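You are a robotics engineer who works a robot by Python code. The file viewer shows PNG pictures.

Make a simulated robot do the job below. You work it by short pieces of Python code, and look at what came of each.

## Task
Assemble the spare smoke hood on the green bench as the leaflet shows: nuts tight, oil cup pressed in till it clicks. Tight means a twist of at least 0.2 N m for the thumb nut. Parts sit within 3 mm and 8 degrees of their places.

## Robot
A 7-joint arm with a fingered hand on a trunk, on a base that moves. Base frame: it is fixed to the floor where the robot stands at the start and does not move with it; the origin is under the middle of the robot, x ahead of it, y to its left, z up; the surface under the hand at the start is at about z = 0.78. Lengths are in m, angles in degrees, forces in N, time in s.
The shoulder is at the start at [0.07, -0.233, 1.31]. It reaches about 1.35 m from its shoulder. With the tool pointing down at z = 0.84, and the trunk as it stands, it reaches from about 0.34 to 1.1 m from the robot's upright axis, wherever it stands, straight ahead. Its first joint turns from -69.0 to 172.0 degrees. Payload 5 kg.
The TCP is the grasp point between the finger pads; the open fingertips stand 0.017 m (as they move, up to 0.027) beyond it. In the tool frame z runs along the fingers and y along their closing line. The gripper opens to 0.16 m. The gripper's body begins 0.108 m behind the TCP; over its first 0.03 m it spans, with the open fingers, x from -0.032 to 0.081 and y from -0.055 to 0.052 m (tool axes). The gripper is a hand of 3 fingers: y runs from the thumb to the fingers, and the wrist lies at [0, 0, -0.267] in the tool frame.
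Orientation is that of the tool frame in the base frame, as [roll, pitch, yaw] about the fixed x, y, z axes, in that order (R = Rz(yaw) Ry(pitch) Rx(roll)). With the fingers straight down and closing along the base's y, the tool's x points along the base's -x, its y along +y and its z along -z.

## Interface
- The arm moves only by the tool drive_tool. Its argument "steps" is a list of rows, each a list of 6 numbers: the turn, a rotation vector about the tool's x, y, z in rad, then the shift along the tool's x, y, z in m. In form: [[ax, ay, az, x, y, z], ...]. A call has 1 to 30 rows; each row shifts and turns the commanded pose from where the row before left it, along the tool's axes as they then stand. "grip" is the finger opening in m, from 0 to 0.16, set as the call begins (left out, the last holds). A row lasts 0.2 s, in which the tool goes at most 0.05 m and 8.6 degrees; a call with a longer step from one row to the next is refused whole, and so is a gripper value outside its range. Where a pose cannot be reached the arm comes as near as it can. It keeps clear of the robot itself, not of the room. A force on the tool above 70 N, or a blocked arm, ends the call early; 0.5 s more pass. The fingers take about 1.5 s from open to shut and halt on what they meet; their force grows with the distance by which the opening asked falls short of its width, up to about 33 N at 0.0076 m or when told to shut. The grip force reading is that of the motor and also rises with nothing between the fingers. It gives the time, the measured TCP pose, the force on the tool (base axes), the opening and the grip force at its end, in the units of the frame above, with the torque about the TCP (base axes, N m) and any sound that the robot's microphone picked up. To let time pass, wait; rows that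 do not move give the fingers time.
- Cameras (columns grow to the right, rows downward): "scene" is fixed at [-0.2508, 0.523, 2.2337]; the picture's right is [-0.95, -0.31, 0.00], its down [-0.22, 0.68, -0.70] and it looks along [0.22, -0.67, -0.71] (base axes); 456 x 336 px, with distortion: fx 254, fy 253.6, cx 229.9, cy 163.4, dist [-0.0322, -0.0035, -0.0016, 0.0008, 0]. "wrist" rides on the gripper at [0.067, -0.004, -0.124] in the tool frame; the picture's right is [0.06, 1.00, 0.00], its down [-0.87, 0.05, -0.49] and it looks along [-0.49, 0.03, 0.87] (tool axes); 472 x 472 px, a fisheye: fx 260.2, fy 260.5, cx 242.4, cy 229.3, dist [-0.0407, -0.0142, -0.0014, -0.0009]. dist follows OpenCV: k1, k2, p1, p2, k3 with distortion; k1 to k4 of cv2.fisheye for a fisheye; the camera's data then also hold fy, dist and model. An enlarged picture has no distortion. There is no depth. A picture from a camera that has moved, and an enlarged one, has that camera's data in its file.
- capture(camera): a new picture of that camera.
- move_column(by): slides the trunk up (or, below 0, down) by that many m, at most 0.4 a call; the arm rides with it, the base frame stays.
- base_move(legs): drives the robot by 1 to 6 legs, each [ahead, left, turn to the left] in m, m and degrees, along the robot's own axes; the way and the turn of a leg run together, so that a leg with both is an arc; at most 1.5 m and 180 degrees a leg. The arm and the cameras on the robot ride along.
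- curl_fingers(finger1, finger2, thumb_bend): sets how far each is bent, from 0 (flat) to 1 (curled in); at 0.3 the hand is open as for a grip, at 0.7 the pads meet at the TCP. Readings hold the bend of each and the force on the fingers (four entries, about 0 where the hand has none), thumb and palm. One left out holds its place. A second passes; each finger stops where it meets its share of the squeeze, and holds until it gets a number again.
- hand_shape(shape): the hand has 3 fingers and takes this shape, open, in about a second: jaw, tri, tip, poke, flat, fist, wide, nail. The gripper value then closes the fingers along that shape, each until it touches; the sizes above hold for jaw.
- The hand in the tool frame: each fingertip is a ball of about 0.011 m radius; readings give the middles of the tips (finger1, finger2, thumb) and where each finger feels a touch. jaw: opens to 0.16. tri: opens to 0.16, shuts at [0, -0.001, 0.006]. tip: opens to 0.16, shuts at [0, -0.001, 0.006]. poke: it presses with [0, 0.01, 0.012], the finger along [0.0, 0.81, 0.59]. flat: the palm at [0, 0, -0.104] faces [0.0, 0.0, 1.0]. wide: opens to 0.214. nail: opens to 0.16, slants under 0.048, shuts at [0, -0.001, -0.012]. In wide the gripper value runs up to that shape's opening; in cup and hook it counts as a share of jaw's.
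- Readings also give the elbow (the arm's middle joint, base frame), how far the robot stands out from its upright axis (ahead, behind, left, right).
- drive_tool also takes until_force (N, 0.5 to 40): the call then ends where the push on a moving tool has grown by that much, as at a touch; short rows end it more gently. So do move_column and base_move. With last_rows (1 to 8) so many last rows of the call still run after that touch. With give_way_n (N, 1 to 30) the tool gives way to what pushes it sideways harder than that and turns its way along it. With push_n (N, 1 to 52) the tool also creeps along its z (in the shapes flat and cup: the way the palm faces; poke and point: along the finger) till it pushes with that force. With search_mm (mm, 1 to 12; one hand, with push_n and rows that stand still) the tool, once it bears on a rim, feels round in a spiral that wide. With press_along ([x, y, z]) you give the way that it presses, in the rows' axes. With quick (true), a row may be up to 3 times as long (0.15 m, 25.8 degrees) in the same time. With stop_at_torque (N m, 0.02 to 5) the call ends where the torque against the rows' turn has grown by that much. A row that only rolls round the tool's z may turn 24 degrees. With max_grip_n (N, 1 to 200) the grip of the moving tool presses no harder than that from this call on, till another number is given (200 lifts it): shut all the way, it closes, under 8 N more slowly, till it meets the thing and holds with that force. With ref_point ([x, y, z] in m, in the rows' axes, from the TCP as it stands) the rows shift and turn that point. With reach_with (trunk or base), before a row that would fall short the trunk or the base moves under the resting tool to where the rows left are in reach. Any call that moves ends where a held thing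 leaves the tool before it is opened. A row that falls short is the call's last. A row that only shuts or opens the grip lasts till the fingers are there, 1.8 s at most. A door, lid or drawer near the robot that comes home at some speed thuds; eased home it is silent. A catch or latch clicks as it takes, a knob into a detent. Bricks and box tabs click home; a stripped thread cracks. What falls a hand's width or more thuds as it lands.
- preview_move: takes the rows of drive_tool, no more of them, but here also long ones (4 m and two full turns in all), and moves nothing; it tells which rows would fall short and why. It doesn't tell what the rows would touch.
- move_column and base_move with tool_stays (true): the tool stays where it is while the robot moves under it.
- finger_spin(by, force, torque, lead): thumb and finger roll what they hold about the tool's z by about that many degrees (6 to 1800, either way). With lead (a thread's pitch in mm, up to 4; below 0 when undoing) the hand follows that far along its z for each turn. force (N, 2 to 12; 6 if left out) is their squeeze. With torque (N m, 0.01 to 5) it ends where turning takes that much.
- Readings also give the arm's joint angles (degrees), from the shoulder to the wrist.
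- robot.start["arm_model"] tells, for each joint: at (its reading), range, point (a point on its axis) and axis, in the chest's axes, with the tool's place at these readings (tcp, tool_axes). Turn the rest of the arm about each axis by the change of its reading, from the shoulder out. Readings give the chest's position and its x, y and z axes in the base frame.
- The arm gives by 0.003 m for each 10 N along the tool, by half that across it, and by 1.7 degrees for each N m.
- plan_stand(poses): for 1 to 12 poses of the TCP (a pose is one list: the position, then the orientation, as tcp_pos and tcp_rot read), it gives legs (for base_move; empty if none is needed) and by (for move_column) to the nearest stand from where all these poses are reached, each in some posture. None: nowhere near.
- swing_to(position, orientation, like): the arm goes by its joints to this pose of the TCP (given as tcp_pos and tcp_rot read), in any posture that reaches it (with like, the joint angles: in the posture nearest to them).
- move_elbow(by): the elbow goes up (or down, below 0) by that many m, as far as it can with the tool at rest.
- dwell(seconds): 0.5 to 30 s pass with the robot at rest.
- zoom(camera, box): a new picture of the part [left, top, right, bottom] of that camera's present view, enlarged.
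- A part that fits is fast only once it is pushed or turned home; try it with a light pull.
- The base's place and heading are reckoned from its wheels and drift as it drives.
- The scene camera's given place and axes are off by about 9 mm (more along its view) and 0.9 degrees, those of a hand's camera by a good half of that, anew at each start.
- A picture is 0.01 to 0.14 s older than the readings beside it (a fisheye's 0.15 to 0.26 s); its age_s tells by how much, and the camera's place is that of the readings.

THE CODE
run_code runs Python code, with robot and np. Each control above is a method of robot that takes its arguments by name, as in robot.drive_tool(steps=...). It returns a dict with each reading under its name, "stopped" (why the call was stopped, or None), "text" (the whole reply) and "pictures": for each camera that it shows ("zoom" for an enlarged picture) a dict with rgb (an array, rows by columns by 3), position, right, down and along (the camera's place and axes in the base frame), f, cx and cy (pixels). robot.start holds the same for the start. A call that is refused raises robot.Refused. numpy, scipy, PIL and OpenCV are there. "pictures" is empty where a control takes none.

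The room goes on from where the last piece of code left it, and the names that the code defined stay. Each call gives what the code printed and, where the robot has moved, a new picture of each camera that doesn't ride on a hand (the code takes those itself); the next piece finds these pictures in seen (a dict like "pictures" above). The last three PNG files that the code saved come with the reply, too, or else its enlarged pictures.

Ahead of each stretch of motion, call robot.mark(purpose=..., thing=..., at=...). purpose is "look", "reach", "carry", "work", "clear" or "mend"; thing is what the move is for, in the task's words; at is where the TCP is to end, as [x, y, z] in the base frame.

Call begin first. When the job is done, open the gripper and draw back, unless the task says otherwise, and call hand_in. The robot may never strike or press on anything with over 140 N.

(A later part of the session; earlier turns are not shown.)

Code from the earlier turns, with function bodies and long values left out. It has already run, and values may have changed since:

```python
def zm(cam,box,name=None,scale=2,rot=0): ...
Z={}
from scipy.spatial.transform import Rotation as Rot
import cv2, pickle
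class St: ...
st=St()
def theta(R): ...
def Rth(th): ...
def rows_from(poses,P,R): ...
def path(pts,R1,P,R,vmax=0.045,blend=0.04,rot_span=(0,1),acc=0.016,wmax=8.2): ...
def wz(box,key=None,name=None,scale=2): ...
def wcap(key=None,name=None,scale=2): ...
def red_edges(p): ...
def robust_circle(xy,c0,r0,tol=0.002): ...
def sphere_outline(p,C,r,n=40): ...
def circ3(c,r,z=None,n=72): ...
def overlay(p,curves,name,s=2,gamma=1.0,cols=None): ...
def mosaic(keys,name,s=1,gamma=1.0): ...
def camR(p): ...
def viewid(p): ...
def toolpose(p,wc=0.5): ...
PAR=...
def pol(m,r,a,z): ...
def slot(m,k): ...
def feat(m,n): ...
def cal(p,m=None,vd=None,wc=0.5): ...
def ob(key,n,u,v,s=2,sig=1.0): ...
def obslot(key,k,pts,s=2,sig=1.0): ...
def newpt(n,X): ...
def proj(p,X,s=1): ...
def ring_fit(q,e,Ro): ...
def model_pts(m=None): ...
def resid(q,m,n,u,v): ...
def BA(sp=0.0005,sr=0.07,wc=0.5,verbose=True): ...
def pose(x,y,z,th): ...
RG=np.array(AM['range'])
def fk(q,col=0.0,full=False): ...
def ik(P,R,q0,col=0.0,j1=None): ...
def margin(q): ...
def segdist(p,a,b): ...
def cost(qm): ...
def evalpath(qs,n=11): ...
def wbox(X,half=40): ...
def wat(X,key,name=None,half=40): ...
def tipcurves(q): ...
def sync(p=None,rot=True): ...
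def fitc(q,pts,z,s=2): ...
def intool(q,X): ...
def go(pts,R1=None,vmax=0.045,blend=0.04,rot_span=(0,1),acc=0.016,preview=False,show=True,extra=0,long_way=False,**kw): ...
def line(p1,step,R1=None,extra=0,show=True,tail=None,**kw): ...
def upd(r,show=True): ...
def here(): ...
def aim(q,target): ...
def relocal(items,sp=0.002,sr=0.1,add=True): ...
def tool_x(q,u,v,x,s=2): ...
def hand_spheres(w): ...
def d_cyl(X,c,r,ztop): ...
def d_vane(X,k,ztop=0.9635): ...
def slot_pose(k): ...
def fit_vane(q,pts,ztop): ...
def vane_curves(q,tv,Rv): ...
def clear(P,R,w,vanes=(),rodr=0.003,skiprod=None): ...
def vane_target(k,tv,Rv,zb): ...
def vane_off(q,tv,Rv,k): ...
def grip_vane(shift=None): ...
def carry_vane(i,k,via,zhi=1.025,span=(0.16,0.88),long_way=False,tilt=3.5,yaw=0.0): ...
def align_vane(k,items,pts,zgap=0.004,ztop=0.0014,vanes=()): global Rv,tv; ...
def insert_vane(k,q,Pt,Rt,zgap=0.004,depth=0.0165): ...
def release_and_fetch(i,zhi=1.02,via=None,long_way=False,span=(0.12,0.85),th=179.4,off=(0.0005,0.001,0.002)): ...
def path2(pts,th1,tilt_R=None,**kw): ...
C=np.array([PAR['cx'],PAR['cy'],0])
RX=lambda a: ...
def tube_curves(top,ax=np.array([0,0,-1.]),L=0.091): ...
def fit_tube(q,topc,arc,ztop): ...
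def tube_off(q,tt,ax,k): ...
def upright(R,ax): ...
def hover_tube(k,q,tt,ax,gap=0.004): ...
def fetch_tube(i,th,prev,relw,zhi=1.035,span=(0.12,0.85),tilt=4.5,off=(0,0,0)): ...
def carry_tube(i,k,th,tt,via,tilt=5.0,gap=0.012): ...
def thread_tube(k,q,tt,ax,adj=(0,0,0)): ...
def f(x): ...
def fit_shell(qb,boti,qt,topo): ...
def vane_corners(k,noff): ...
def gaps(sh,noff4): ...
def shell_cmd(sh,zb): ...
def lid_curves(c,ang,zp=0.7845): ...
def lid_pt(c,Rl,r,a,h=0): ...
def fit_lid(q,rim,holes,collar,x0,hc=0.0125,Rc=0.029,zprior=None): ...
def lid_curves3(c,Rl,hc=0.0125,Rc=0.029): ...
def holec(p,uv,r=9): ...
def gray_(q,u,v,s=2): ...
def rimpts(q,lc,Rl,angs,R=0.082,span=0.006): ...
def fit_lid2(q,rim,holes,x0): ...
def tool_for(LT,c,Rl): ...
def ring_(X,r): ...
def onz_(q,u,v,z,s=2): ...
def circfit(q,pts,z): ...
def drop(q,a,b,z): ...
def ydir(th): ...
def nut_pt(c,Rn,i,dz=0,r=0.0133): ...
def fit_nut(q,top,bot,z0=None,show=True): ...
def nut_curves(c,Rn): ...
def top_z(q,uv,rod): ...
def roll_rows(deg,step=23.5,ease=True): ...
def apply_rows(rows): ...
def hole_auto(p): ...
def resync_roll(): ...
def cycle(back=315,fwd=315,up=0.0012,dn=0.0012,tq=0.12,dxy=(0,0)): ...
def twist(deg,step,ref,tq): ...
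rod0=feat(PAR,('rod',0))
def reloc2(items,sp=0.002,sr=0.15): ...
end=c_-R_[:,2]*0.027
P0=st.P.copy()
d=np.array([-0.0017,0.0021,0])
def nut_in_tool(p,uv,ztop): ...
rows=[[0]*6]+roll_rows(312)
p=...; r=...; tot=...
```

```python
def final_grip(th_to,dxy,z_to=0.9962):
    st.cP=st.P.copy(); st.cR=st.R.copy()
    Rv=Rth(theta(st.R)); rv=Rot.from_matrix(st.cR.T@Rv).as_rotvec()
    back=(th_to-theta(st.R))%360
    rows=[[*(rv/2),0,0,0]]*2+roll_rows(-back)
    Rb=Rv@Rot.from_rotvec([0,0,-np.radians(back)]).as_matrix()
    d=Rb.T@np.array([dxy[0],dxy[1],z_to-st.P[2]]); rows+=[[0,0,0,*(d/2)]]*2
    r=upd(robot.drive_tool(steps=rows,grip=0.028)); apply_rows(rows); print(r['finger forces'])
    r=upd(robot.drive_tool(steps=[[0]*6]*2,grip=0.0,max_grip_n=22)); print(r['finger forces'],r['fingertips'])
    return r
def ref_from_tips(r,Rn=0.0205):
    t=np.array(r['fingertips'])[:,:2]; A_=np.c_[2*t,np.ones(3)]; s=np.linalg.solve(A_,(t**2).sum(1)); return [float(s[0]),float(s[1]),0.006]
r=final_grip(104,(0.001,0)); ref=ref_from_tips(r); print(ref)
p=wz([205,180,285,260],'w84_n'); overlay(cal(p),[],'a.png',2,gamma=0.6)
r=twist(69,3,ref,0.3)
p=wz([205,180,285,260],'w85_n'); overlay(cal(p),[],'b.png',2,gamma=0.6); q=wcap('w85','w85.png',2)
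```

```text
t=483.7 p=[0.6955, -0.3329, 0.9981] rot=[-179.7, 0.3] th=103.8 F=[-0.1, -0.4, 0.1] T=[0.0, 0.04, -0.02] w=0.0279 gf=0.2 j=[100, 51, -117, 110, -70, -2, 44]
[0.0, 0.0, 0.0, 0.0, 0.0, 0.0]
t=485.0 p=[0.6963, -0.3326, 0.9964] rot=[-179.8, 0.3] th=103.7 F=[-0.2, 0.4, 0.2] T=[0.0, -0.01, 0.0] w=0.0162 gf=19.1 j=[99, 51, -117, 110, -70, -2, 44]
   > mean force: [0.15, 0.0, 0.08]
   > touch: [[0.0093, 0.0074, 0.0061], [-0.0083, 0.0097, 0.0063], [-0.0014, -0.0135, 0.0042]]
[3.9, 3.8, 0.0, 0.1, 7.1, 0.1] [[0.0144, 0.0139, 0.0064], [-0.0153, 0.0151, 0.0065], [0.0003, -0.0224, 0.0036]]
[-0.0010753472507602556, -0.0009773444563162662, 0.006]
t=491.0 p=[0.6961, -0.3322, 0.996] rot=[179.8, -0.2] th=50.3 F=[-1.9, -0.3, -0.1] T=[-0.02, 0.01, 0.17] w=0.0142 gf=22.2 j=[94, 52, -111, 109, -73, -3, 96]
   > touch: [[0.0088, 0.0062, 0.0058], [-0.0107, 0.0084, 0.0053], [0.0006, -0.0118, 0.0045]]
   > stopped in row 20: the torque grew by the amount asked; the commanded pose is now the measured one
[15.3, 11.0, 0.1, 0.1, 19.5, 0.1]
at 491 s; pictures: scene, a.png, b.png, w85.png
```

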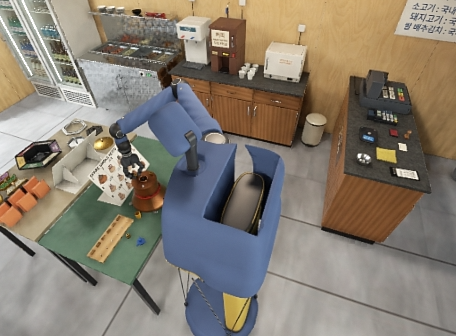

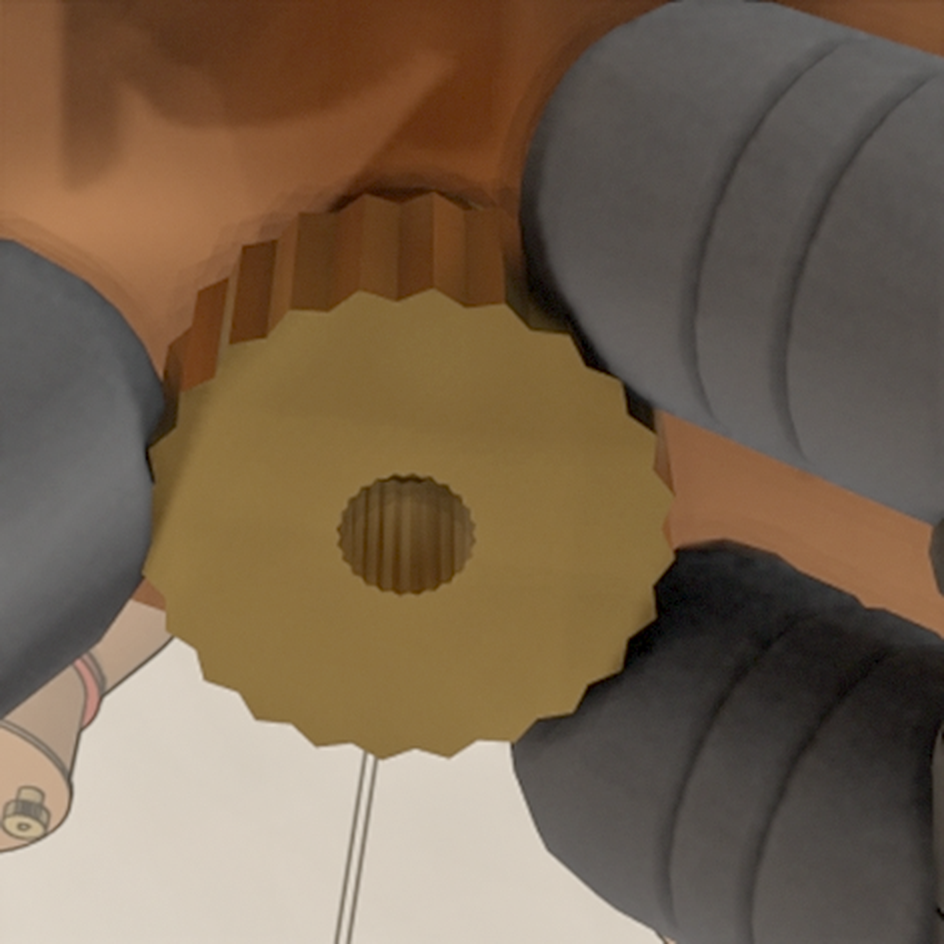

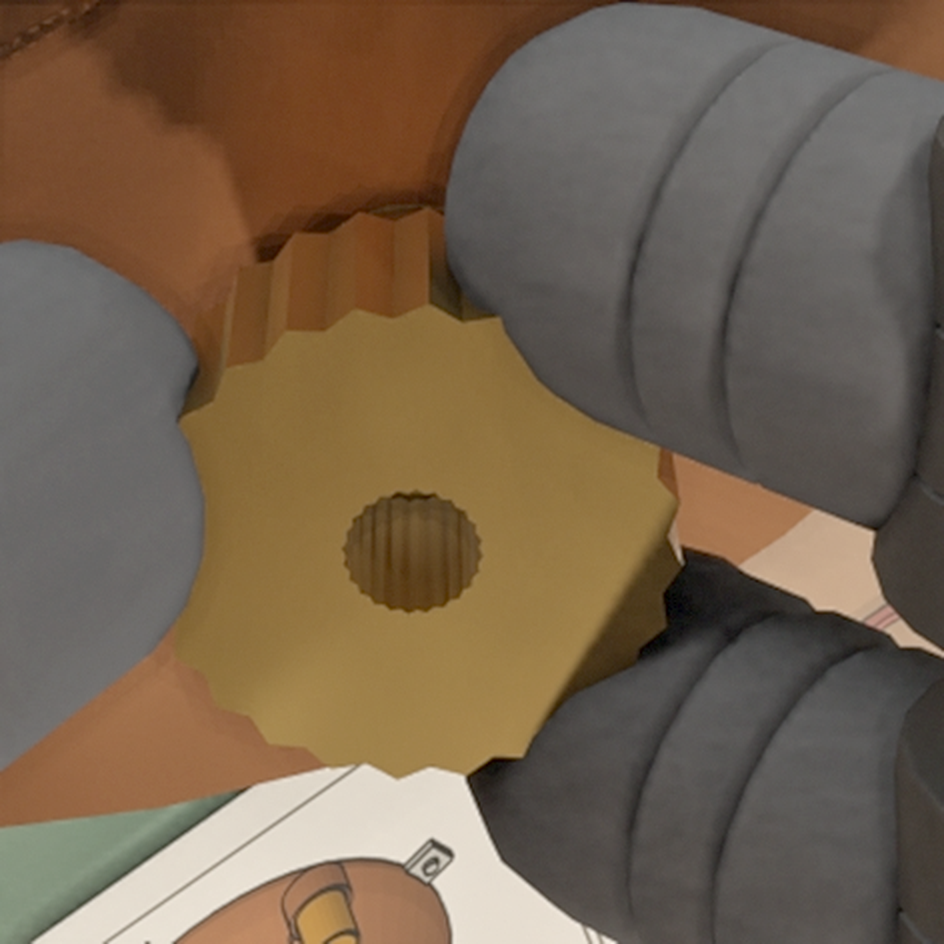

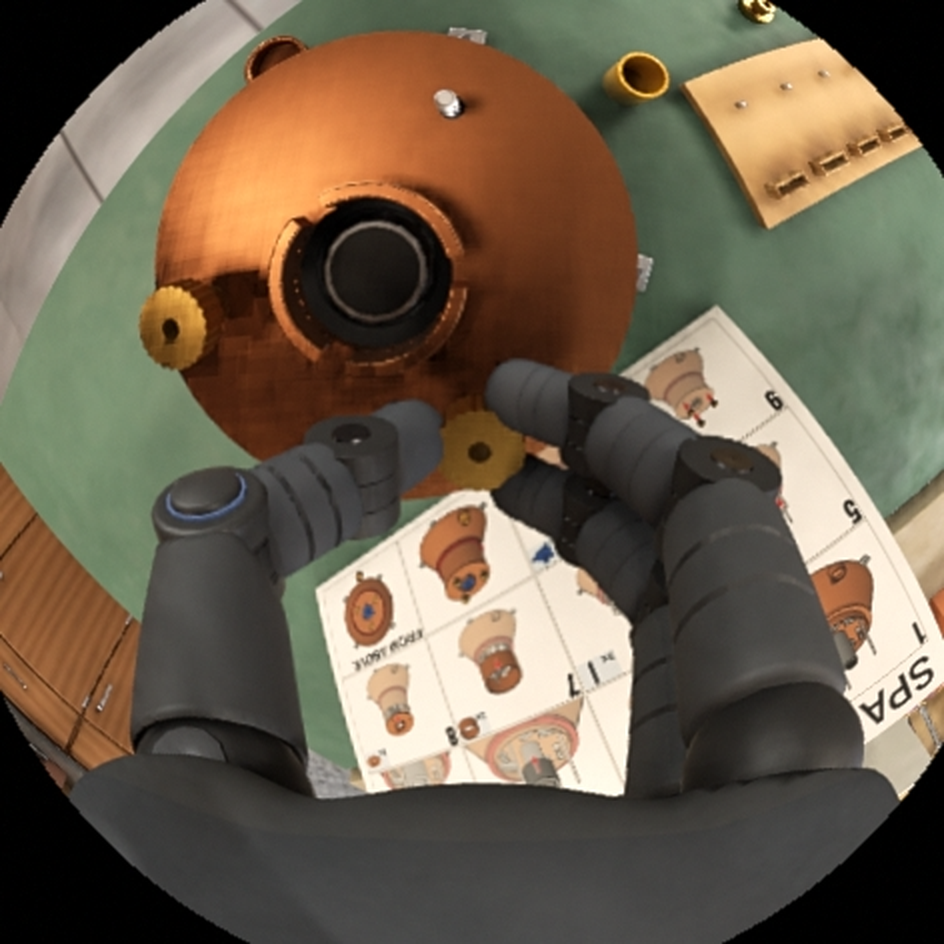

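```python
r=twist(12,3,ref,0.22)
p=wz([205,180,285,260],'w86_n'); overlay(cal(p),[],'b.png',2,gamma=0.6)
```

```text
t=492.5 p=[0.6963, -0.3315, 0.9952] rot=[180.0, -0.2] th=38.4 F=[-2.6, -2.2, 0.8] T=[0.02, -0.03, 0.35] w=0.0156 gf=22.0 j=[93, 52, -110, 109, -73, -4, 108]
   > touch: [[0.0087, 0.0055, 0.0054], [-0.0108, 0.0076, 0.0061], [0.002, -0.0128, 0.0042]]
[16.7, 11.0, 0.0, 0.1, 22.8, 0.0]
at 493 s; pictures: scene, b.png
```

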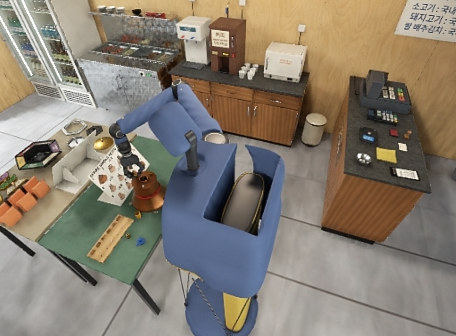

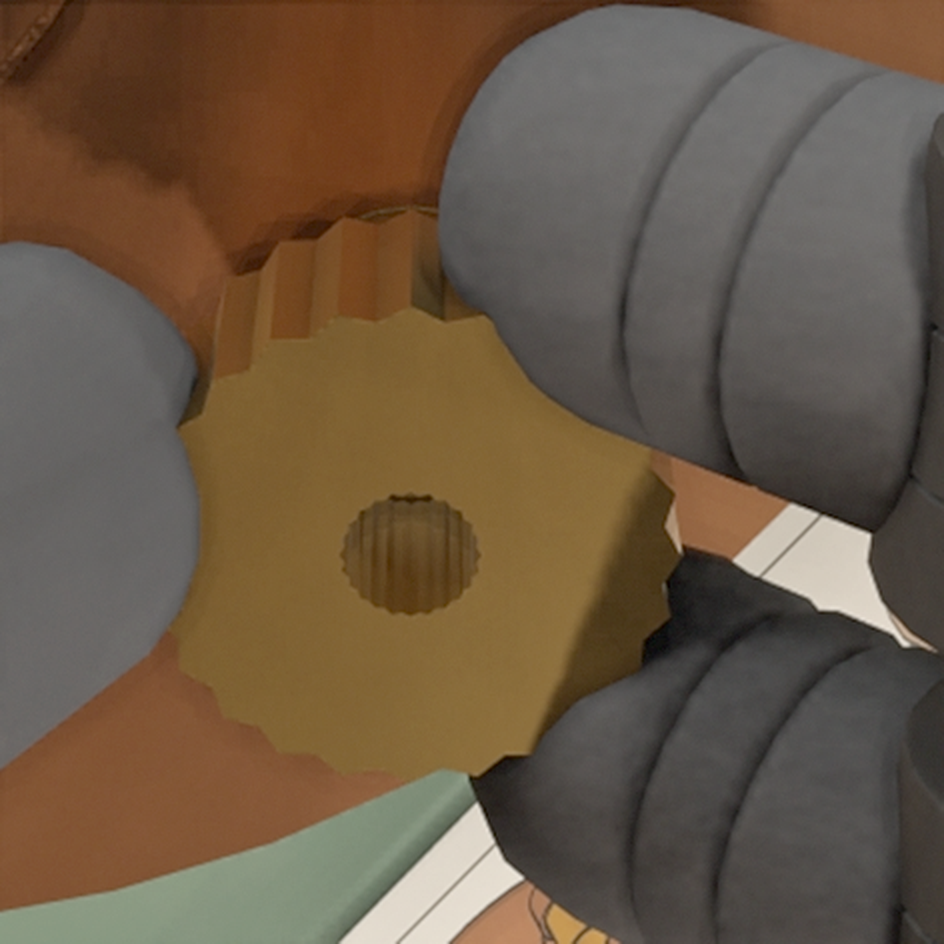

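```python
def Rtilt(h,t):
    "tool x toward heading h at t=0; z swings toward heading h by t degrees"
    R0=Rth(h-90); return R0@Rot.from_rotvec([0,np.radians(t),0]).as_matrix()
print(np.round(Rtilt(0,0),2),np.round(Rtilt(0,60),2))
rod1=feat(PAR,('rod',1))
qnow=np.array(st.r['joint angles'])
def scan(P,R,q0,col=0):
    out=[]
    for j1 in range(20,161,20):
        best=None
        for seed in (q0,[j1,20,-120,100,0,0,-100],[j1,10,-110,110,-30,40,-100],[j1,0,-100,110,30,-40,-100]):
            q=ik(P,R,seed,col,j1)
            if q is not None:
                q=q.copy(); q[6]=(q[6]+180)%360-180
                if best is None or margin(q)>margin(best): best=q
        if best is not None and margin(best)>-5: out.append((round(margin(best)),np.round(best).astype(int).tolist()))
    return sorted(out,reverse=True)[:3]
for h in(-60,-30,0,30,60,90):
    print('heading',h)
    print('  bench t=65',scan(np.array([0.60,0.07,0.815]),Rtilt(h,65),qnow))
    print('  bench t=-12',scan(np.array([0.60,0.07,0.80]),Rtilt(h,-12),qnow))
    print('  rod t=78',scan(rod1+[0,0,0.015],Rtilt(h,78),qnow))
```

```text
[[ 1.  0.  0.]
 [ 0. -1.  0.]
 [ 0.  0. -1.]] [[ 0.5   0.    0.87]
 [ 0.   -1.    0.  ]
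 [ 0.87  0.   -0.5 ]]
heading -60
  bench t=65 []
  bench t=-12 [(29, [80, 17, -118, 100, -51, -7, -40]), (10, [60, 22, -89, 97, -74, -20, -51])]
  rod t=78 []
heading -30
  bench t=65 []
  bench t=-12 [(27, [80, 14, -117, 95, -57, -1, -70]), (3, [60, 18, -87, 92, -81, -17, -80])]
  rod t=78 []
heading 0
  bench t=65 [(10, [60, 12, -122, 108, -46, -105, -103]), (-4, [20, 16, -92, 103, 88, -44, 95])]
  bench t=-12 [(21, [80, 10, -117, 92, -63, 1, -98]), (-4, [60, 14, -87, 88, -88, -17, -107])]
  rod t=78 [(7, [20, 58, -86, 131, 77, -33, 111])]
heading 30
  bench t=65 [(32, [20, 35, -84, 112, 39, -35, 117]), (31, [40, 33, -111, 111, 53, -41, 127]), (6, [60, 21, -141, 110, 71, -51, 139])]
  bench t=-12 [(16, [80, 6, -118, 90, -68, 0, -126])]
  rod t=78 [(18, [60, 73, -126, 126, 50, -10, 141]), (18, [40, 76, -102, 126, 43, -9, 140]), (18, [20, 76, -78, 126, 37, -8, 138])]
heading 60
  bench t=65 [(35, [40, 44, -96, 109, 11, -13, 135]), (35, [20, 41, -68, 109, -6, -13, 126]), (22, [60, 38, -125, 108, 29, -16, 145])]
  bench t=-12 [(12, [80, 4, -118, 91, -72, -5, -152])]
  rod t=78 [(29, [20, 78, -64, 115, 8, 24, 142]), (28, [40, 79, -88, 115, 14, 24, 144]), (26, [60, 78, -112, 115, 20, 23, 146])]
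heading 90
  bench t=65 [(46, [40, 41, -80, 98, -26, 14, 125]), (35, [60, 40, -112, 99, -2, 16, 137]), (32, [20, 33, -46, 96, -52, 5, 111])]
  bench t=-12 [(-4, [100, -17, -151, 97, -37, 7, -160])]
  rod t=78 [(44, [40, 71, -70, 100, -27, 52, 125]), (39, [60, 72, -98, 100, -12, 53, 133]), (34, [20, 64, -39, 98, -50, 48, 114])]
at 493 s; pictures: none, as the robot has not moved
```

```python
overlay(cal(Z['w67_pegs']),[],'a.png',2); overlay(cal(Z['w79_pegs']),[],'b.png',2)
q=cal(Z['w67'])
for uv in((300,738),(420,738),(560,735),(650,722),(872,560),(905,330),(395,728),(556,721),(548,281),(268,318)): print(uv,np.round(onz_(q,*uv,0.78),3),np.round(onz_(q,*uv,0.791),3))
zm('scene',[80,205,156,261],'s.png',2)
```

```text
(300, 738) [0.873 0.226 0.78 ] [0.862 0.207 0.791]
(420, 738) [0.758 0.216 0.78 ] [0.753 0.197 0.791]
(560, 735) [0.643 0.225 0.78 ] [0.644 0.206 0.791]
(650, 722) [0.566 0.225 0.78 ] [0.571 0.206 0.791]
(872, 560) [0.398 0.077 0.78 ] [0.411 0.064 0.791]
(905, 330) [ 0.426 -0.099  0.78 ] [ 0.438 -0.102  0.791]
(395, 728) [0.775 0.199 0.78 ] [0.77  0.181 0.791]
(556, 721) [0.646 0.2   0.78 ] [0.647 0.182 0.791]
(548, 281) [ 0.639 -0.124  0.78 ] [ 0.64  -0.126  0.791]
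(268, 318) [ 0.765 -0.126  0.78 ] [ 0.76  -0.128  0.791]
at 493 s; pictures: a.png, b.png, s.png
```

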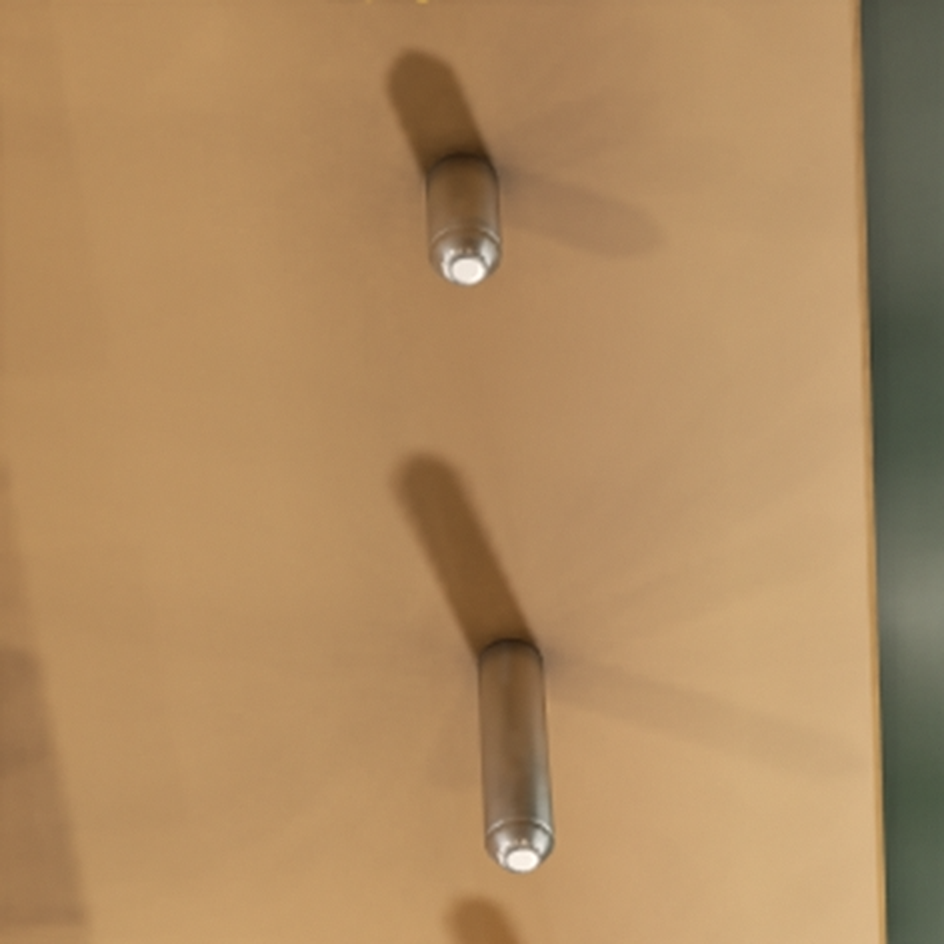

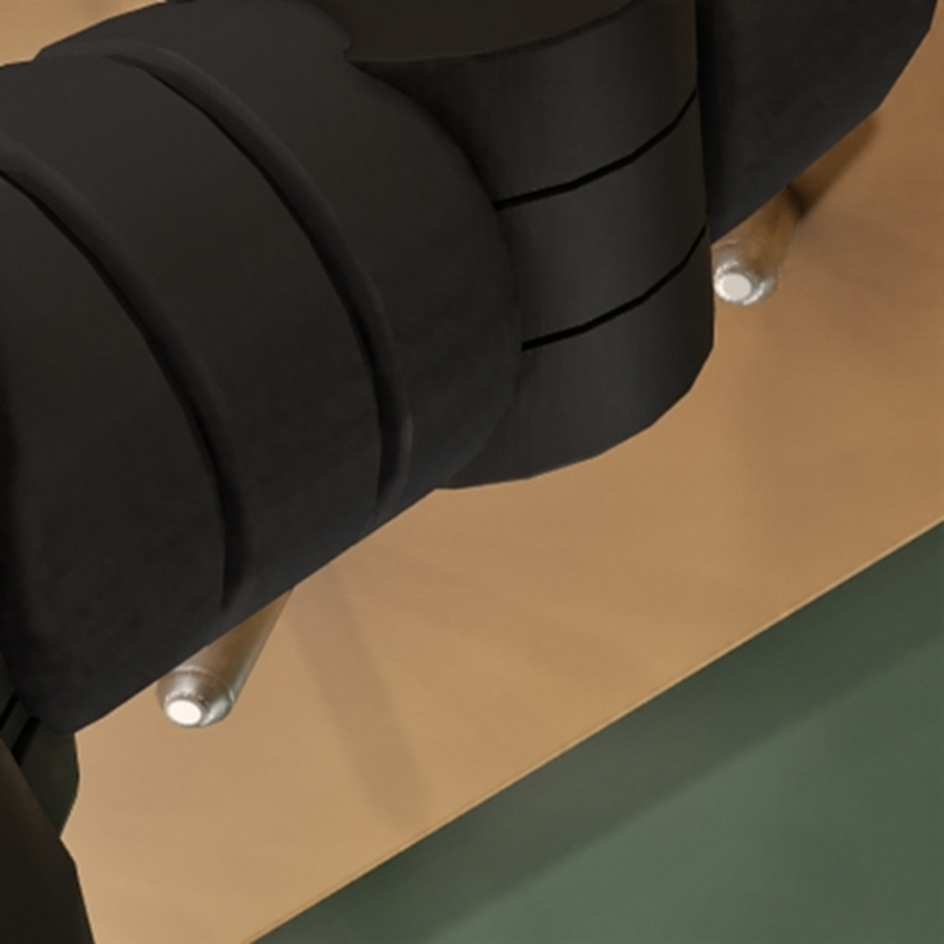

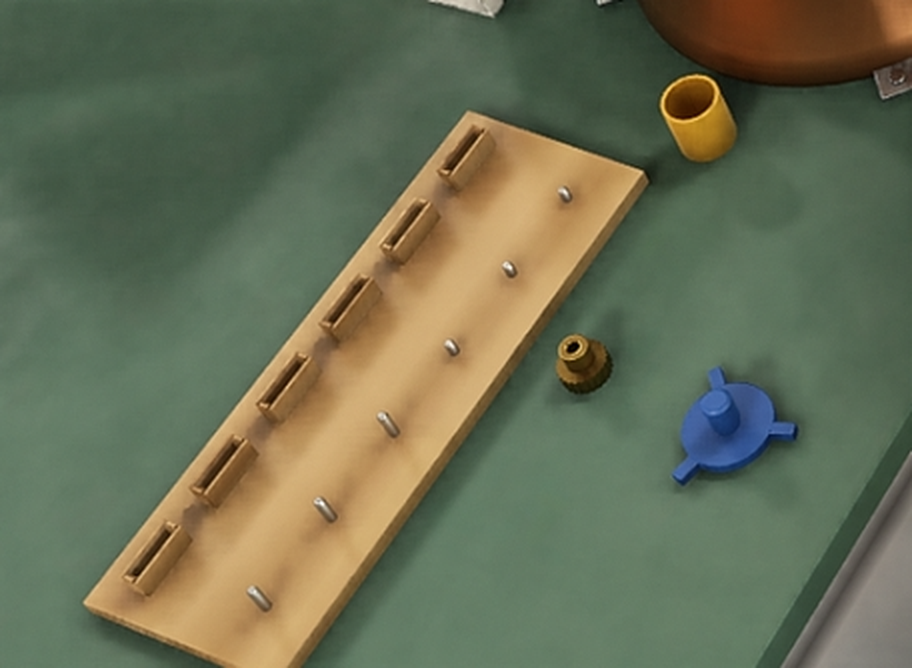

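```python
qa,qb=cal(Z['w67_pegs']),cal(Z['w79_pegs'])
def tri2(*obs):
    A_=np.zeros((3,3)); b=np.zeros(3)
    for q,uv in obs:
        o,d=gray_(q,*uv,2); M=np.eye(3)-np.outer(d,d); A_+=M; b+=M@o
    return np.linalg.solve(A_,b)
print(tri2((qa,(467,269)),(qb,(734,287))),tri2((qa,(521,859)),(qb,(184,711))))
for base,tip,w in(((461,177),(467,269),71),((510,661),(521,859),64)):
    B=onz_(qa,*base,0.7914); o,d=gray_(qa,*tip,2); t=(B[:2]-o[:2])@d[:2]/(d[:2]@d[:2]); print(B,o+t*d,'dia',w/2/qa['f']*np.linalg.norm(B-o))
def seg_clear(q,col=0):
    p,r,pts,axs=fk(q,col,True); out={}
    S=[(pts[3]+(pts[4]-pts[3])*t,0.055) for t in np.linspace(0,1,12)]+[(pts[4]+(pts[6]-pts[4])*t,0.048) for t in np.linspace(0,1,5)]+[(pts[6]+(p-r[:,2]*0.16-pts[6])*t,0.042) for t in np.linspace(0,1,4)]
    X=np.array([s[0] for s in S]); rr=np.array([s[1] for s in S])
    out['hood']=min((d_cyl(X,C,0.085,0.997)-rr).min(),(d_cyl(X,C,0.125,0.83)-rr).min())
    out['bench']=(X[:,2]-rr).min()-0.78
    L=np.array([[0.80+0.13*a,y,0.78+0.28*a] for a in np.linspace(0,1,15) for y in np.linspace(-0.61,-0.19,15)])
    out['leaf']=(np.linalg.norm(X[:,None]-L[None],axis=2).min(1)-rr).min()
    return {k:round(float(v),3) for k,v in out.items()},np.round(pts[3],2).tolist()
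def scan2(P,R,j7=130):
    for j1 in(40,60,70,80,90,100):
        q=ik(P,R,[j1,25,-115,100,-30,10,j7],0,j1)
        if q is not None and margin(q)>-3: print('    ',round(margin(q)),np.round(q).astype(int).tolist(),*seg_clear(q))
for h in(100,115):
    print('h',h)
    print('  A pick');scan2(np.array([0.605,-0.015,0.81]),Rtilt(h,0),150)
    print('  A lay');scan2(np.array([0.585,0.12,0.815]),Rtilt(h,65))
    print('  B');scan2(np.array([0.585,0.13,0.80]),Rtilt(h,-10),150)
    print('  C');scan2(np.array([0.674,0.154,0.822]),Rtilt(h,76))
```

```text
[0.6729 0.0069 0.7964] [0.6738 0.0587 0.8062]
[0.6726 0.0028 0.7914] [0.6725 0.0028 0.8017] dia 0.005349356773078593
[0.6735 0.053  0.7914] [0.6734 0.053  0.8113] dia 0.005442469021378598
h 100
  A pick
     -1 [60, 24, -88, 102, -85, -29, 155] {'hood': 0.136, 'bench': 0.148, 'leaf': 0.269} [0.53, -0.43, 1.21]
     10 [70, 23, -102, 103, -74, -22, 158] {'hood': 0.171, 'bench': 0.148, 'leaf': 0.269} [0.57, -0.42, 1.29]
     9 [80, 20, -117, 104, -63, -16, 163] {'hood': 0.186, 'bench': 0.148, 'leaf': 0.269} [0.6, -0.39, 1.36]
     4 [90, 13, -132, 106, -49, -10, 168] {'hood': 0.186, 'bench': 0.148, 'leaf': 0.269} [0.63, -0.34, 1.45]
  A lay
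     46 [40, 35, -76, 93, -38, 16, 118] {'hood': -0.038, 'bench': 0.061, 'leaf': 0.189} [0.39, -0.52, 1.11]
     38 [60, 34, -109, 95, -10, 22, 133] {'hood': -0.022, 'bench': 0.061, 'leaf': 0.196} [0.49, -0.52, 1.22]
     20 [70, 30, -127, 95, 6, 22, 143] {'hood': -0.02, 'bench': 0.061, 'leaf': 0.196} [0.54, -0.49, 1.28]
     -2 [80, 19, -149, 94, 30, 19, 155] {'hood': -0.019, 'bench': 0.061, 'leaf': 0.194} [0.6, -0.4, 1.35]
  B
     0 [70, 2, -105, 90, -84, -22, 171] {'hood': 0.219, 'bench': 0.136, 'leaf': 0.329} [0.6, -0.22, 1.27]
  C
     41 [40, 26, -69, 75, -43, 31, 111] {'hood': -0.054, 'bench': 0.039, 'leaf': 0.097} [0.42, -0.45, 1.08]
     32 [60, 27, -110, 79, 1, 38, 140] {'hood': -0.039, 'bench': 0.039, 'leaf': 0.118} [0.51, -0.46, 1.21]
     13 [70, 20, -134, 77, 30, 35, 159] {'hood': -0.033, 'bench': 0.039, 'leaf': 0.114} [0.57, -0.4, 1.27]
h 115
  A pick
     -1 [60, 24, -88, 102, -85, -29, 140] {'hood': 0.136, 'bench': 0.148, 'leaf': 0.269} [0.53, -0.43, 1.21]
     10 [70, 23, -102, 103, -74, -22, 143] {'hood': 0.171, 'bench': 0.148, 'leaf': 0.269} [0.57, -0.42, 1.29]
     21 [80, 20, -117, 104, -63, -16, 148] {'hood': 0.186, 'bench': 0.148, 'leaf': 0.269} [0.6, -0.39, 1.36]
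     15 [90, 13, -132, 106, -49, -10, 153] {'hood': 0.186, 'bench': 0.148, 'leaf': 0.269} [0.63, -0.34, 1.45]
     -3 [100, 1, -150, 107, -30, -5, 162] {'hood': 0.186, 'bench': 0.148, 'leaf': 0.269} [0.63, -0.23, 1.54]
  A lay
     22 [40, 27, -67, 82, -62, 22, 103] {'hood': -0.031, 'bench': 0.061, 'leaf': 0.122} [0.42, -0.46, 1.09]
     44 [60, 30, -103, 86, -29, 34, 121] {'hood': -0.002, 'bench': 0.061, 'leaf': 0.146} [0.51, -0.48, 1.21]
     25 [70, 27, -122, 87, -8, 37, 133] {'hood': 0.005, 'bench': 0.061, 'leaf': 0.153} [0.55, -0.46, 1.28]
     1 [80, 17, -146, 87, 22, 35, 151] {'hood': 0.006, 'bench': 0.061, 'leaf': 0.151} [0.6, -0.38, 1.35]
  B
     0 [70, 2, -106, 92, -84, -25, 158] {'hood': 0.218, 'bench': 0.136, 'leaf': 0.33} [0.6, -0.22, 1.27]
     10 [80, -2, -119, 94, -71, -15, 162] {'hood': 0.294, 'bench': 0.136, 'leaf': 0.361} [0.62, -0.18, 1.36]
     3 [90, -9, -133, 96, -56, -6, 169] {'hood': 0.345, 'bench': 0.136, 'leaf': 0.403} [0.62, -0.11, 1.45]
  C
     0 [40, 11, -48, 52, -84, 23, 81] {'hood': -0.039, 'bench': 0.039, 'leaf': 0.011} [0.45, -0.32, 1.06]
     43 [60, 21, -104, 67, -23, 54, 123] {'hood': 0.001, 'bench': 0.039, 'leaf': 0.07} [0.53, -0.4, 1.2]
     13 [70, 16, -134, 67, 26, 53, 158] {'hood': -0.001, 'bench': 0.039, 'leaf': 0.067} [0.58, -0.36, 1.26]
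at 493 s; pictures: none, as the robot has not moved
```

```python
def cont(P,h,ts,j1):
    q=ik(P,Rtilt(h,0),[j1,10,-117,95,-63,0,-100-h],0,j1); res=[]
    if q is None: return None
    for t in np.linspace(0,ts,20):
        q=ik(P,Rtilt(h,t),q,0,j1)
        if q is None: return None
        res.append(margin(q))
    return round(min(res)),round(margin(q)),np.round(q).astype(int).tolist(),*seg_clear(q)
for name,P,ts in(('A',np.array([0.58,0.06,0.815]),65),('A2',np.array([0.60,0.15,0.815]),65),('C1',np.array([0.6735,0.053,0.822]),76),('C3',np.array([0.675,0.154,0.822]),76)):
    for h in(-15,0,10,20):
        print(name,h)
        for j1 in(55,62,70,80):
            c=cont(P,h,ts,j1)
            if c and c[1]>-8: print('     ',c)
```

```text
A -15
A 0
A 10
A 20
A2 -15
A2 0
A2 10
A2 20
      (-4, -4, [80, -10, -151, 108, -20, -90, -104], {'hood': 0.247, 'bench': 0.061, 'leaf': 0.378}, [0.61, -0.12, 1.35])
C1 -15
C1 0
C1 10
C1 20
C3 -15
C3 0
C3 10
C3 20
at 493 s; pictures: none, as the robot has not moved
```

```python
def ikm(P,R,q0,col=0.0,it_n=40):
    q=np.array(q0,float)
    for it in range(it_n):
        p,r,pts,axs=fk(q,col,True)
        e=np.r_[P-p,0.3*cv2.Rodrigues(R@r.T)[0].ravel()]
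        J=np.r_[np.cross(axs,p-pts).T,0.3*axs.T]
        Ji=J.T@np.linalg.inv(J@J.T+1e-5*np.eye(6))
        g=np.exp(-np.clip(q-RG[:,0],-20,200)/10)-np.exp(-np.clip(RG[:,1]-q,-20,200)/10)
        n=np.linalg.svd(J)[2][-1]; s=np.clip(n@g*0.25,-0.04,0.04) if it<it_n-5 else 0
        dq=Ji@e; dq*=min(1,0.3/(np.abs(dq).max()+1e-9))
        q+=np.degrees(dq+n*s)
    return q if np.linalg.norm(e)<1e-3 else None
def cont2(P,h,ts,col):
    q=ikm(P,Rtilt(h,0),[80,10,-117,95,-63,0,-100-h],col); res=[]
    if q is None: return None
    m0=margin(q)
    for t in np.linspace(0,ts,10):
        q=ikm(P,Rtilt(h,t),q,col,18)
        if q is None: return None
        res.append(margin(q))
    return round(m0),round(min(res)),np.round(q).astype(int).tolist(),*seg_clear(q,col)
for name,P,ts in(('A',np.array([0.58,0.06,0.815]),65),('C1',np.array([0.6735,0.053,0.822]),76),('C3',np.array([0.675,0.154,0.822]),76)):
    for h in(-15,0,15,30):
        for col in(0,-0.12,-0.25):
            print(name,h,col,cont2(P,h,ts,col))
```

```text
A -15 0 (24, -17, [74, -36, -163, 98, -101, -38, 6], {'hood': 0.309, 'bench': 0.061, 'leaf': 0.43}, [0.49, 0.11, 1.32])
A -15 -0.12 (24, -17, [90, -40, -155, 113, -99, -30, 10], {'hood': 0.309, 'bench': 0.061, 'leaf': 0.43}, [0.49, 0.14, 1.32])
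A -15 -0.25 (25, -17, [109, -40, -142, 125, -96, -24, 9], {'hood': 0.309, 'bench': 0.061, 'leaf': 0.43}, [0.48, 0.14, 1.33])
A 0 0 (24, -22, [73, -35, -168, 103, -106, -53, 11], {'hood': 0.278, 'bench': 0.061, 'leaf': 0.412}, [0.5, 0.09, 1.3])
A 0 -0.12 (24, -20, [88, -40, -162, 118, -104, -45, 16], {'hood': 0.278, 'bench': 0.061, 'leaf': 0.412}, [0.49, 0.14, 1.3])
A 0 -0.25 (25, -19, [108, -42, -149, 132, -99, -39, 15], {'hood': 0.278, 'bench': 0.061, 'leaf': 0.412}, [0.47, 0.15, 1.32])
A 15 0 (24, 3, [71, 4, -139, 111, -59, -100, -79], {'hood': 0.163, 'bench': 0.061, 'leaf': 0.337}, [0.59, -0.24, 1.26])
A 15 -0.12 (24, -31, [83, -41, -173, 121, -115, -59, 28], {'hood': 0.243, 'bench': 0.061, 'leaf': 0.388}, [0.49, 0.14, 1.27])
A 15 -0.25 (25, -25, [104, -48, -163, 136, -105, -55, 28], {'hood': 0.243, 'bench': 0.061, 'leaf': 0.388}, [0.44, 0.19, 1.28])
A 30 0 (24, -50, [64, 15, -152, 110, 83, -55, -222], {'hood': 0.076, 'bench': 0.061, 'leaf': 0.352}, [0.55, -0.36, 1.2])
A 30 -0.12 (24, -64, [66, 23, -142, 125, 84, -56, -236], {'hood': 0.035, 'bench': 0.056, 'leaf': 0.319}, [0.54, -0.43, 1.11])
A 30 -0.25 (25, -19, [114, -19, -161, 138, -14, -90, -87], {'hood': 0.206, 'bench': 0.061, 'leaf': 0.36}, [0.57, -0.04, 1.41])
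C1 -15 0 (24, -23, [71, -32, -165, 85, -107, -45, 3], {'hood': 0.274, 'bench': 0.039, 'leaf': 0.362}, [0.51, 0.07, 1.28])
C1 -15 -0.12 (24, -18, [87, -38, -163, 102, -102, -34, 7], {'hood': 0.274, 'bench': 0.039, 'leaf': 0.362}, [0.5, 0.12, 1.29])
C1 -15 -0.25 (24, -17, [106, -40, -153, 116, -98, -28, 7], {'hood': 0.274, 'bench': 0.039, 'leaf': 0.362}, [0.48, 0.14, 1.31])
C1 0 0 (24, 8, [65, 7, -130, 100, -49, -107, -91], {'hood': 0.122, 'bench': 0.039, 'leaf': 0.335}, [0.57, -0.27, 1.22])
C1 0 -0.12 (24, -26, [84, -36, -168, 107, -110, -50, 16], {'hood': 0.237, 'bench': 0.039, 'leaf': 0.339}, [0.52, 0.1, 1.27])
C1 0 -0.25 (24, -20, [103, -40, -160, 122, -104, -44, 16], {'hood': 0.237, 'bench': 0.039, 'leaf': 0.339}, [0.49, 0.14, 1.28])
C1 15 0 (24, -20, [82, -12, -166, 105, -5, -98, -101], {'hood': 0.191, 'bench': 0.039, 'leaf': 0.31}, [0.61, -0.1, 1.36])
C1 15 -0.12 (24, 4, [81, 6, -138, 116, -58, -103, -80], {'hood': 0.118, 'bench': 0.039, 'leaf': 0.302}, [0.62, -0.27, 1.24])
C1 15 -0.25 (24, -35, [97, -40, -172, 125, -119, -60, 36], {'hood': 0.197, 'bench': 0.016, 'leaf': 0.31}, [0.5, 0.13, 1.24])
C1 30 0 (25, -41, [65, 15, -152, 99, 83, -47, -213], {'hood': 0.038, 'bench': 0.03, 'leaf': 0.277}, [0.56, -0.36, 1.22])
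C1 30 -0.12 (24, -51, [72, 20, -147, 114, 83, -49, -223], {'hood': 0.008, 'bench': 0.02, 'leaf': 0.277}, [0.57, -0.41, 1.16])
C1 30 -0.25 (24, -57, [80, 25, -142, 127, 81, -54, -229], {'hood': -0.019, 'bench': 0.009, 'leaf': 0.277}, [0.58, -0.45, 1.1])
C3 -15 0 (23, -19, [69, -37, -162, 75, -103, -44, -9], {'hood': 0.371, 'bench': 0.039, 'leaf': 0.437}, [0.47, 0.11, 1.28])
C3 -15 -0.12 (23, -18, [86, -41, -157, 92, -102, -33, -4], {'hood': 0.371, 'bench': 0.039, 'leaf': 0.437}, [0.48, 0.15, 1.29])
C3 -15 -0.25 (24, -18, [105, -41, -146, 105, -100, -26, -4], {'hood': 0.371, 'bench': 0.039, 'leaf': 0.437}, [0.48, 0.15, 1.3])
C3 0 0 (23, -22, [70, -34, -164, 83, -106, -58, -4], {'hood': 0.333, 'bench': 0.039, 'leaf': 0.409}, [0.49, 0.09, 1.28])
C3 0 -0.12 (23, -19, [87, -40, -161, 99, -103, -47, 2], {'hood': 0.333, 'bench': 0.039, 'leaf': 0.409}, [0.49, 0.14, 1.3])
C3 0 -0.25 (24, -19, [106, -42, -150, 113, -99, -41, 1], {'hood': 0.333, 'bench': 0.039, 'leaf': 0.409}, [0.47, 0.15, 1.3])
C3 15 0 (23, 0, [76, -9, -147, 97, -42, -96, -85], {'hood': 0.235, 'bench': 0.039, 'leaf': 0.362}, [0.6, -0.12, 1.31])
C3 15 -0.12 (23, 15, [78, 1, -131, 110, -53, -100, -90], {'hood': 0.142, 'bench': 0.039, 'leaf': 0.294}, [0.62, -0.22, 1.22])
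C3 15 -0.25 (24, -20, [105, -43, -159, 118, -101, -57, 9], {'hood': 0.29, 'bench': 0.039, 'leaf': 0.376}, [0.47, 0.16, 1.3])
C3 30 0 (23, -37, [67, 2, -156, 94, 84, -59, -209], {'hood': 0.087, 'bench': 0.025, 'leaf': 0.323}, [0.58, -0.24, 1.22])
C3 30 -0.12 (23, -47, [78, -1, -159, 107, 97, -65, -219], {'hood': 0.081, 'bench': 0.009, 'leaf': 0.292}, [0.61, -0.21, 1.2])
C3 30 -0.25 (24, -31, [113, -35, -178, 124, 52, -91, -130], {'hood': 0.196, 'bench': 0.039, 'leaf': 0.334}, [0.51, 0.09, 1.37])
at 493 s; pictures: none, as the robot has not moved
```

```python
def cont3(P,h,ts,col=0):
    q=ikm(P,Rtilt(h,0),[80,10,-117,95,-63,0,260-h],col); res=[]; worst={}
    if q is None: return None
    m0=margin(q)
    for t in np.linspace(0,ts,8):
        q=ikm(P,Rtilt(h,t),q,col,14)
        if q is None: return None
        res.append(margin(q))
    return round(m0),round(min(res)),np.round(q).astype(int).tolist(),*seg_clear(q,col)
for name,P,ts in(('A',np.array([0.585,0.07,0.815]),65),('A2',np.array([0.585,0.14,0.815]),65),('C1',np.array([0.6735,0.053,0.822]),76),('C2',np.array([0.674,0.104,0.822]),76),('C3',np.array([0.675,0.154,0.822]),76)):
    for h in(130,145,160,180):
        print(name,h,cont3(P,h,ts))
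```

```text
A 130 (23, 23, [65, 26, -107, 78, -43, 47, 105], {'hood': 0.03, 'bench': 0.061, 'leaf': 0.099}, [0.54, -0.44, 1.24])
A 145 (23, 23, [71, 15, -117, 68, -53, 59, 91], {'hood': 0.093, 'bench': 0.061, 'leaf': 0.105}, [0.59, -0.35, 1.28])
A 160 (24, 14, [75, 2, -133, 57, -60, 73, 73], {'hood': 0.171, 'bench': 0.061, 'leaf': 0.163}, [0.61, -0.22, 1.31])
A 180 (24, -13, [79, -16, -160, 50, -53, 91, 62], {'hood': 0.249, 'bench': 0.061, 'leaf': 0.222}, [0.59, -0.07, 1.33])
A2 130 (22, 22, [64, 21, -106, 76, -42, 45, 109], {'hood': 0.053, 'bench': 0.061, 'leaf': 0.127}, [0.55, -0.4, 1.23])
A2 145 (23, 23, [70, 10, -116, 65, -51, 58, 94], {'hood': 0.122, 'bench': 0.061, 'leaf': 0.152}, [0.59, -0.3, 1.26])
A2 160 (23, 14, [74, -4, -133, 53, -58, 74, 78], {'hood': 0.207, 'bench': 0.061, 'leaf': 0.214}, [0.6, -0.17, 1.3])
A2 180 (23, -13, [77, -20, -160, 45, -44, 93, 74], {'hood': 0.301, 'bench': 0.061, 'leaf': 0.29}, [0.58, -0.03, 1.32])
C1 130 (24, 24, [66, 17, -113, 55, -45, 73, 97], {'hood': 0.04, 'bench': 0.039, 'leaf': 0.008}, [0.57, -0.36, 1.24])
C1 145 (24, 11, [71, 3, -136, 43, -42, 93, 90], {'hood': 0.109, 'bench': 0.039, 'leaf': 0.057}, [0.6, -0.24, 1.27])
C1 160 (24, -5, [71, -5, -152, 34, -24, 106, 98], {'hood': 0.148, 'bench': 0.039, 'leaf': 0.101}, [0.59, -0.16, 1.26])
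C1 180 (24, -25, [63, -15, -169, 14, -6, 123, 103], {'hood': 0.178, 'bench': 0.039, 'leaf': 0.166}, [0.54, -0.08, 1.19])
C2 130 (23, 23, [65, 14, -112, 53, -44, 71, 100], {'hood': 0.057, 'bench': 0.039, 'leaf': 0.041}, [0.57, -0.33, 1.23])
C2 145 (24, 13, [70, 0, -134, 40, -41, 92, 94], {'hood': 0.131, 'bench': 0.039, 'leaf': 0.097}, [0.59, -0.21, 1.26])
C2 160 (24, -3, [68, -8, -150, 29, -20, 107, 104], {'hood': 0.167, 'bench': 0.039, 'leaf': 0.14}, [0.57, -0.13, 1.24])
C2 180 None
C3 130 (22, 22, [64, 10, -110, 51, -43, 70, 102], {'hood': 0.076, 'bench': 0.039, 'leaf': 0.08}, [0.57, -0.3, 1.22])
C3 145 (23, 14, [69, -3, -133, 36, -38, 92, 99], {'hood': 0.153, 'bench': 0.039, 'leaf': 0.137}, [0.58, -0.17, 1.25])
C3 160 (23, -1, [65, -12, -148, 21, -14, 109, 113], {'hood': 0.183, 'bench': 0.039, 'leaf': 0.176}, [0.55, -0.1, 1.21])
C3 180 None
at 493 s; pictures: none, as the robot has not moved
```

```python
robot.mark(purpose='clear',thing='thumb nut',at=[0.696,-0.332,1.04])
r=line([st.cP+[0,0,0.001]],0.003,grip=0.03,extra=0,show=False)
tg=np.array([0.606,-0.0148,0.8105])-0.005*ydir(50); a_=tg+[0,0,0.001]
robot.mark(purpose='mend',thing='thumb nut',at=tg.tolist())
r=go([st.cP+[0,0,0.05],[0.66,-0.17,1.04],[a_[0]+0.003,a_[1]-0.01,0.92],a_+[0,0,0.04],a_],50,blend=0.04,rot_span=(0.1,0.8),acc=0.012,grip=0.04,extra=2)
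q=cal(wcap('w87','w87.png',2)); p=wz([205,180,285,260],'w87_n'); overlay(cal(p),[],'a.png',2,gamma=0.7); print(q['tP'],tg,st.r['elbow'],st.r['chest position'])
```

```text
t=496.9 p=[0.6044, -0.0172, 0.8129] rot=[179.9, 0.0] th=49.3 F=[-1.2, -0.3, 0.1] T=[0.0, 0.02, 0.01] w=0.0404 gf=0.1 j=[81, 20, -116, 106, -63, -16, 125]
   > mean force: [-0.11, -0.33, -0.41]
   err mm [1.61 1.43 1.4 ] deg [ 0.08 -0.06 -0.7 ]
[ 0.6042 -0.0181  0.813 ] [ 0.6028 -0.0186  0.8105] [0.5965, -0.3976, 1.3659] [0.0064, -0.005, 1.4635]
at 497 s; pictures: scene, w87.png, a.png
```

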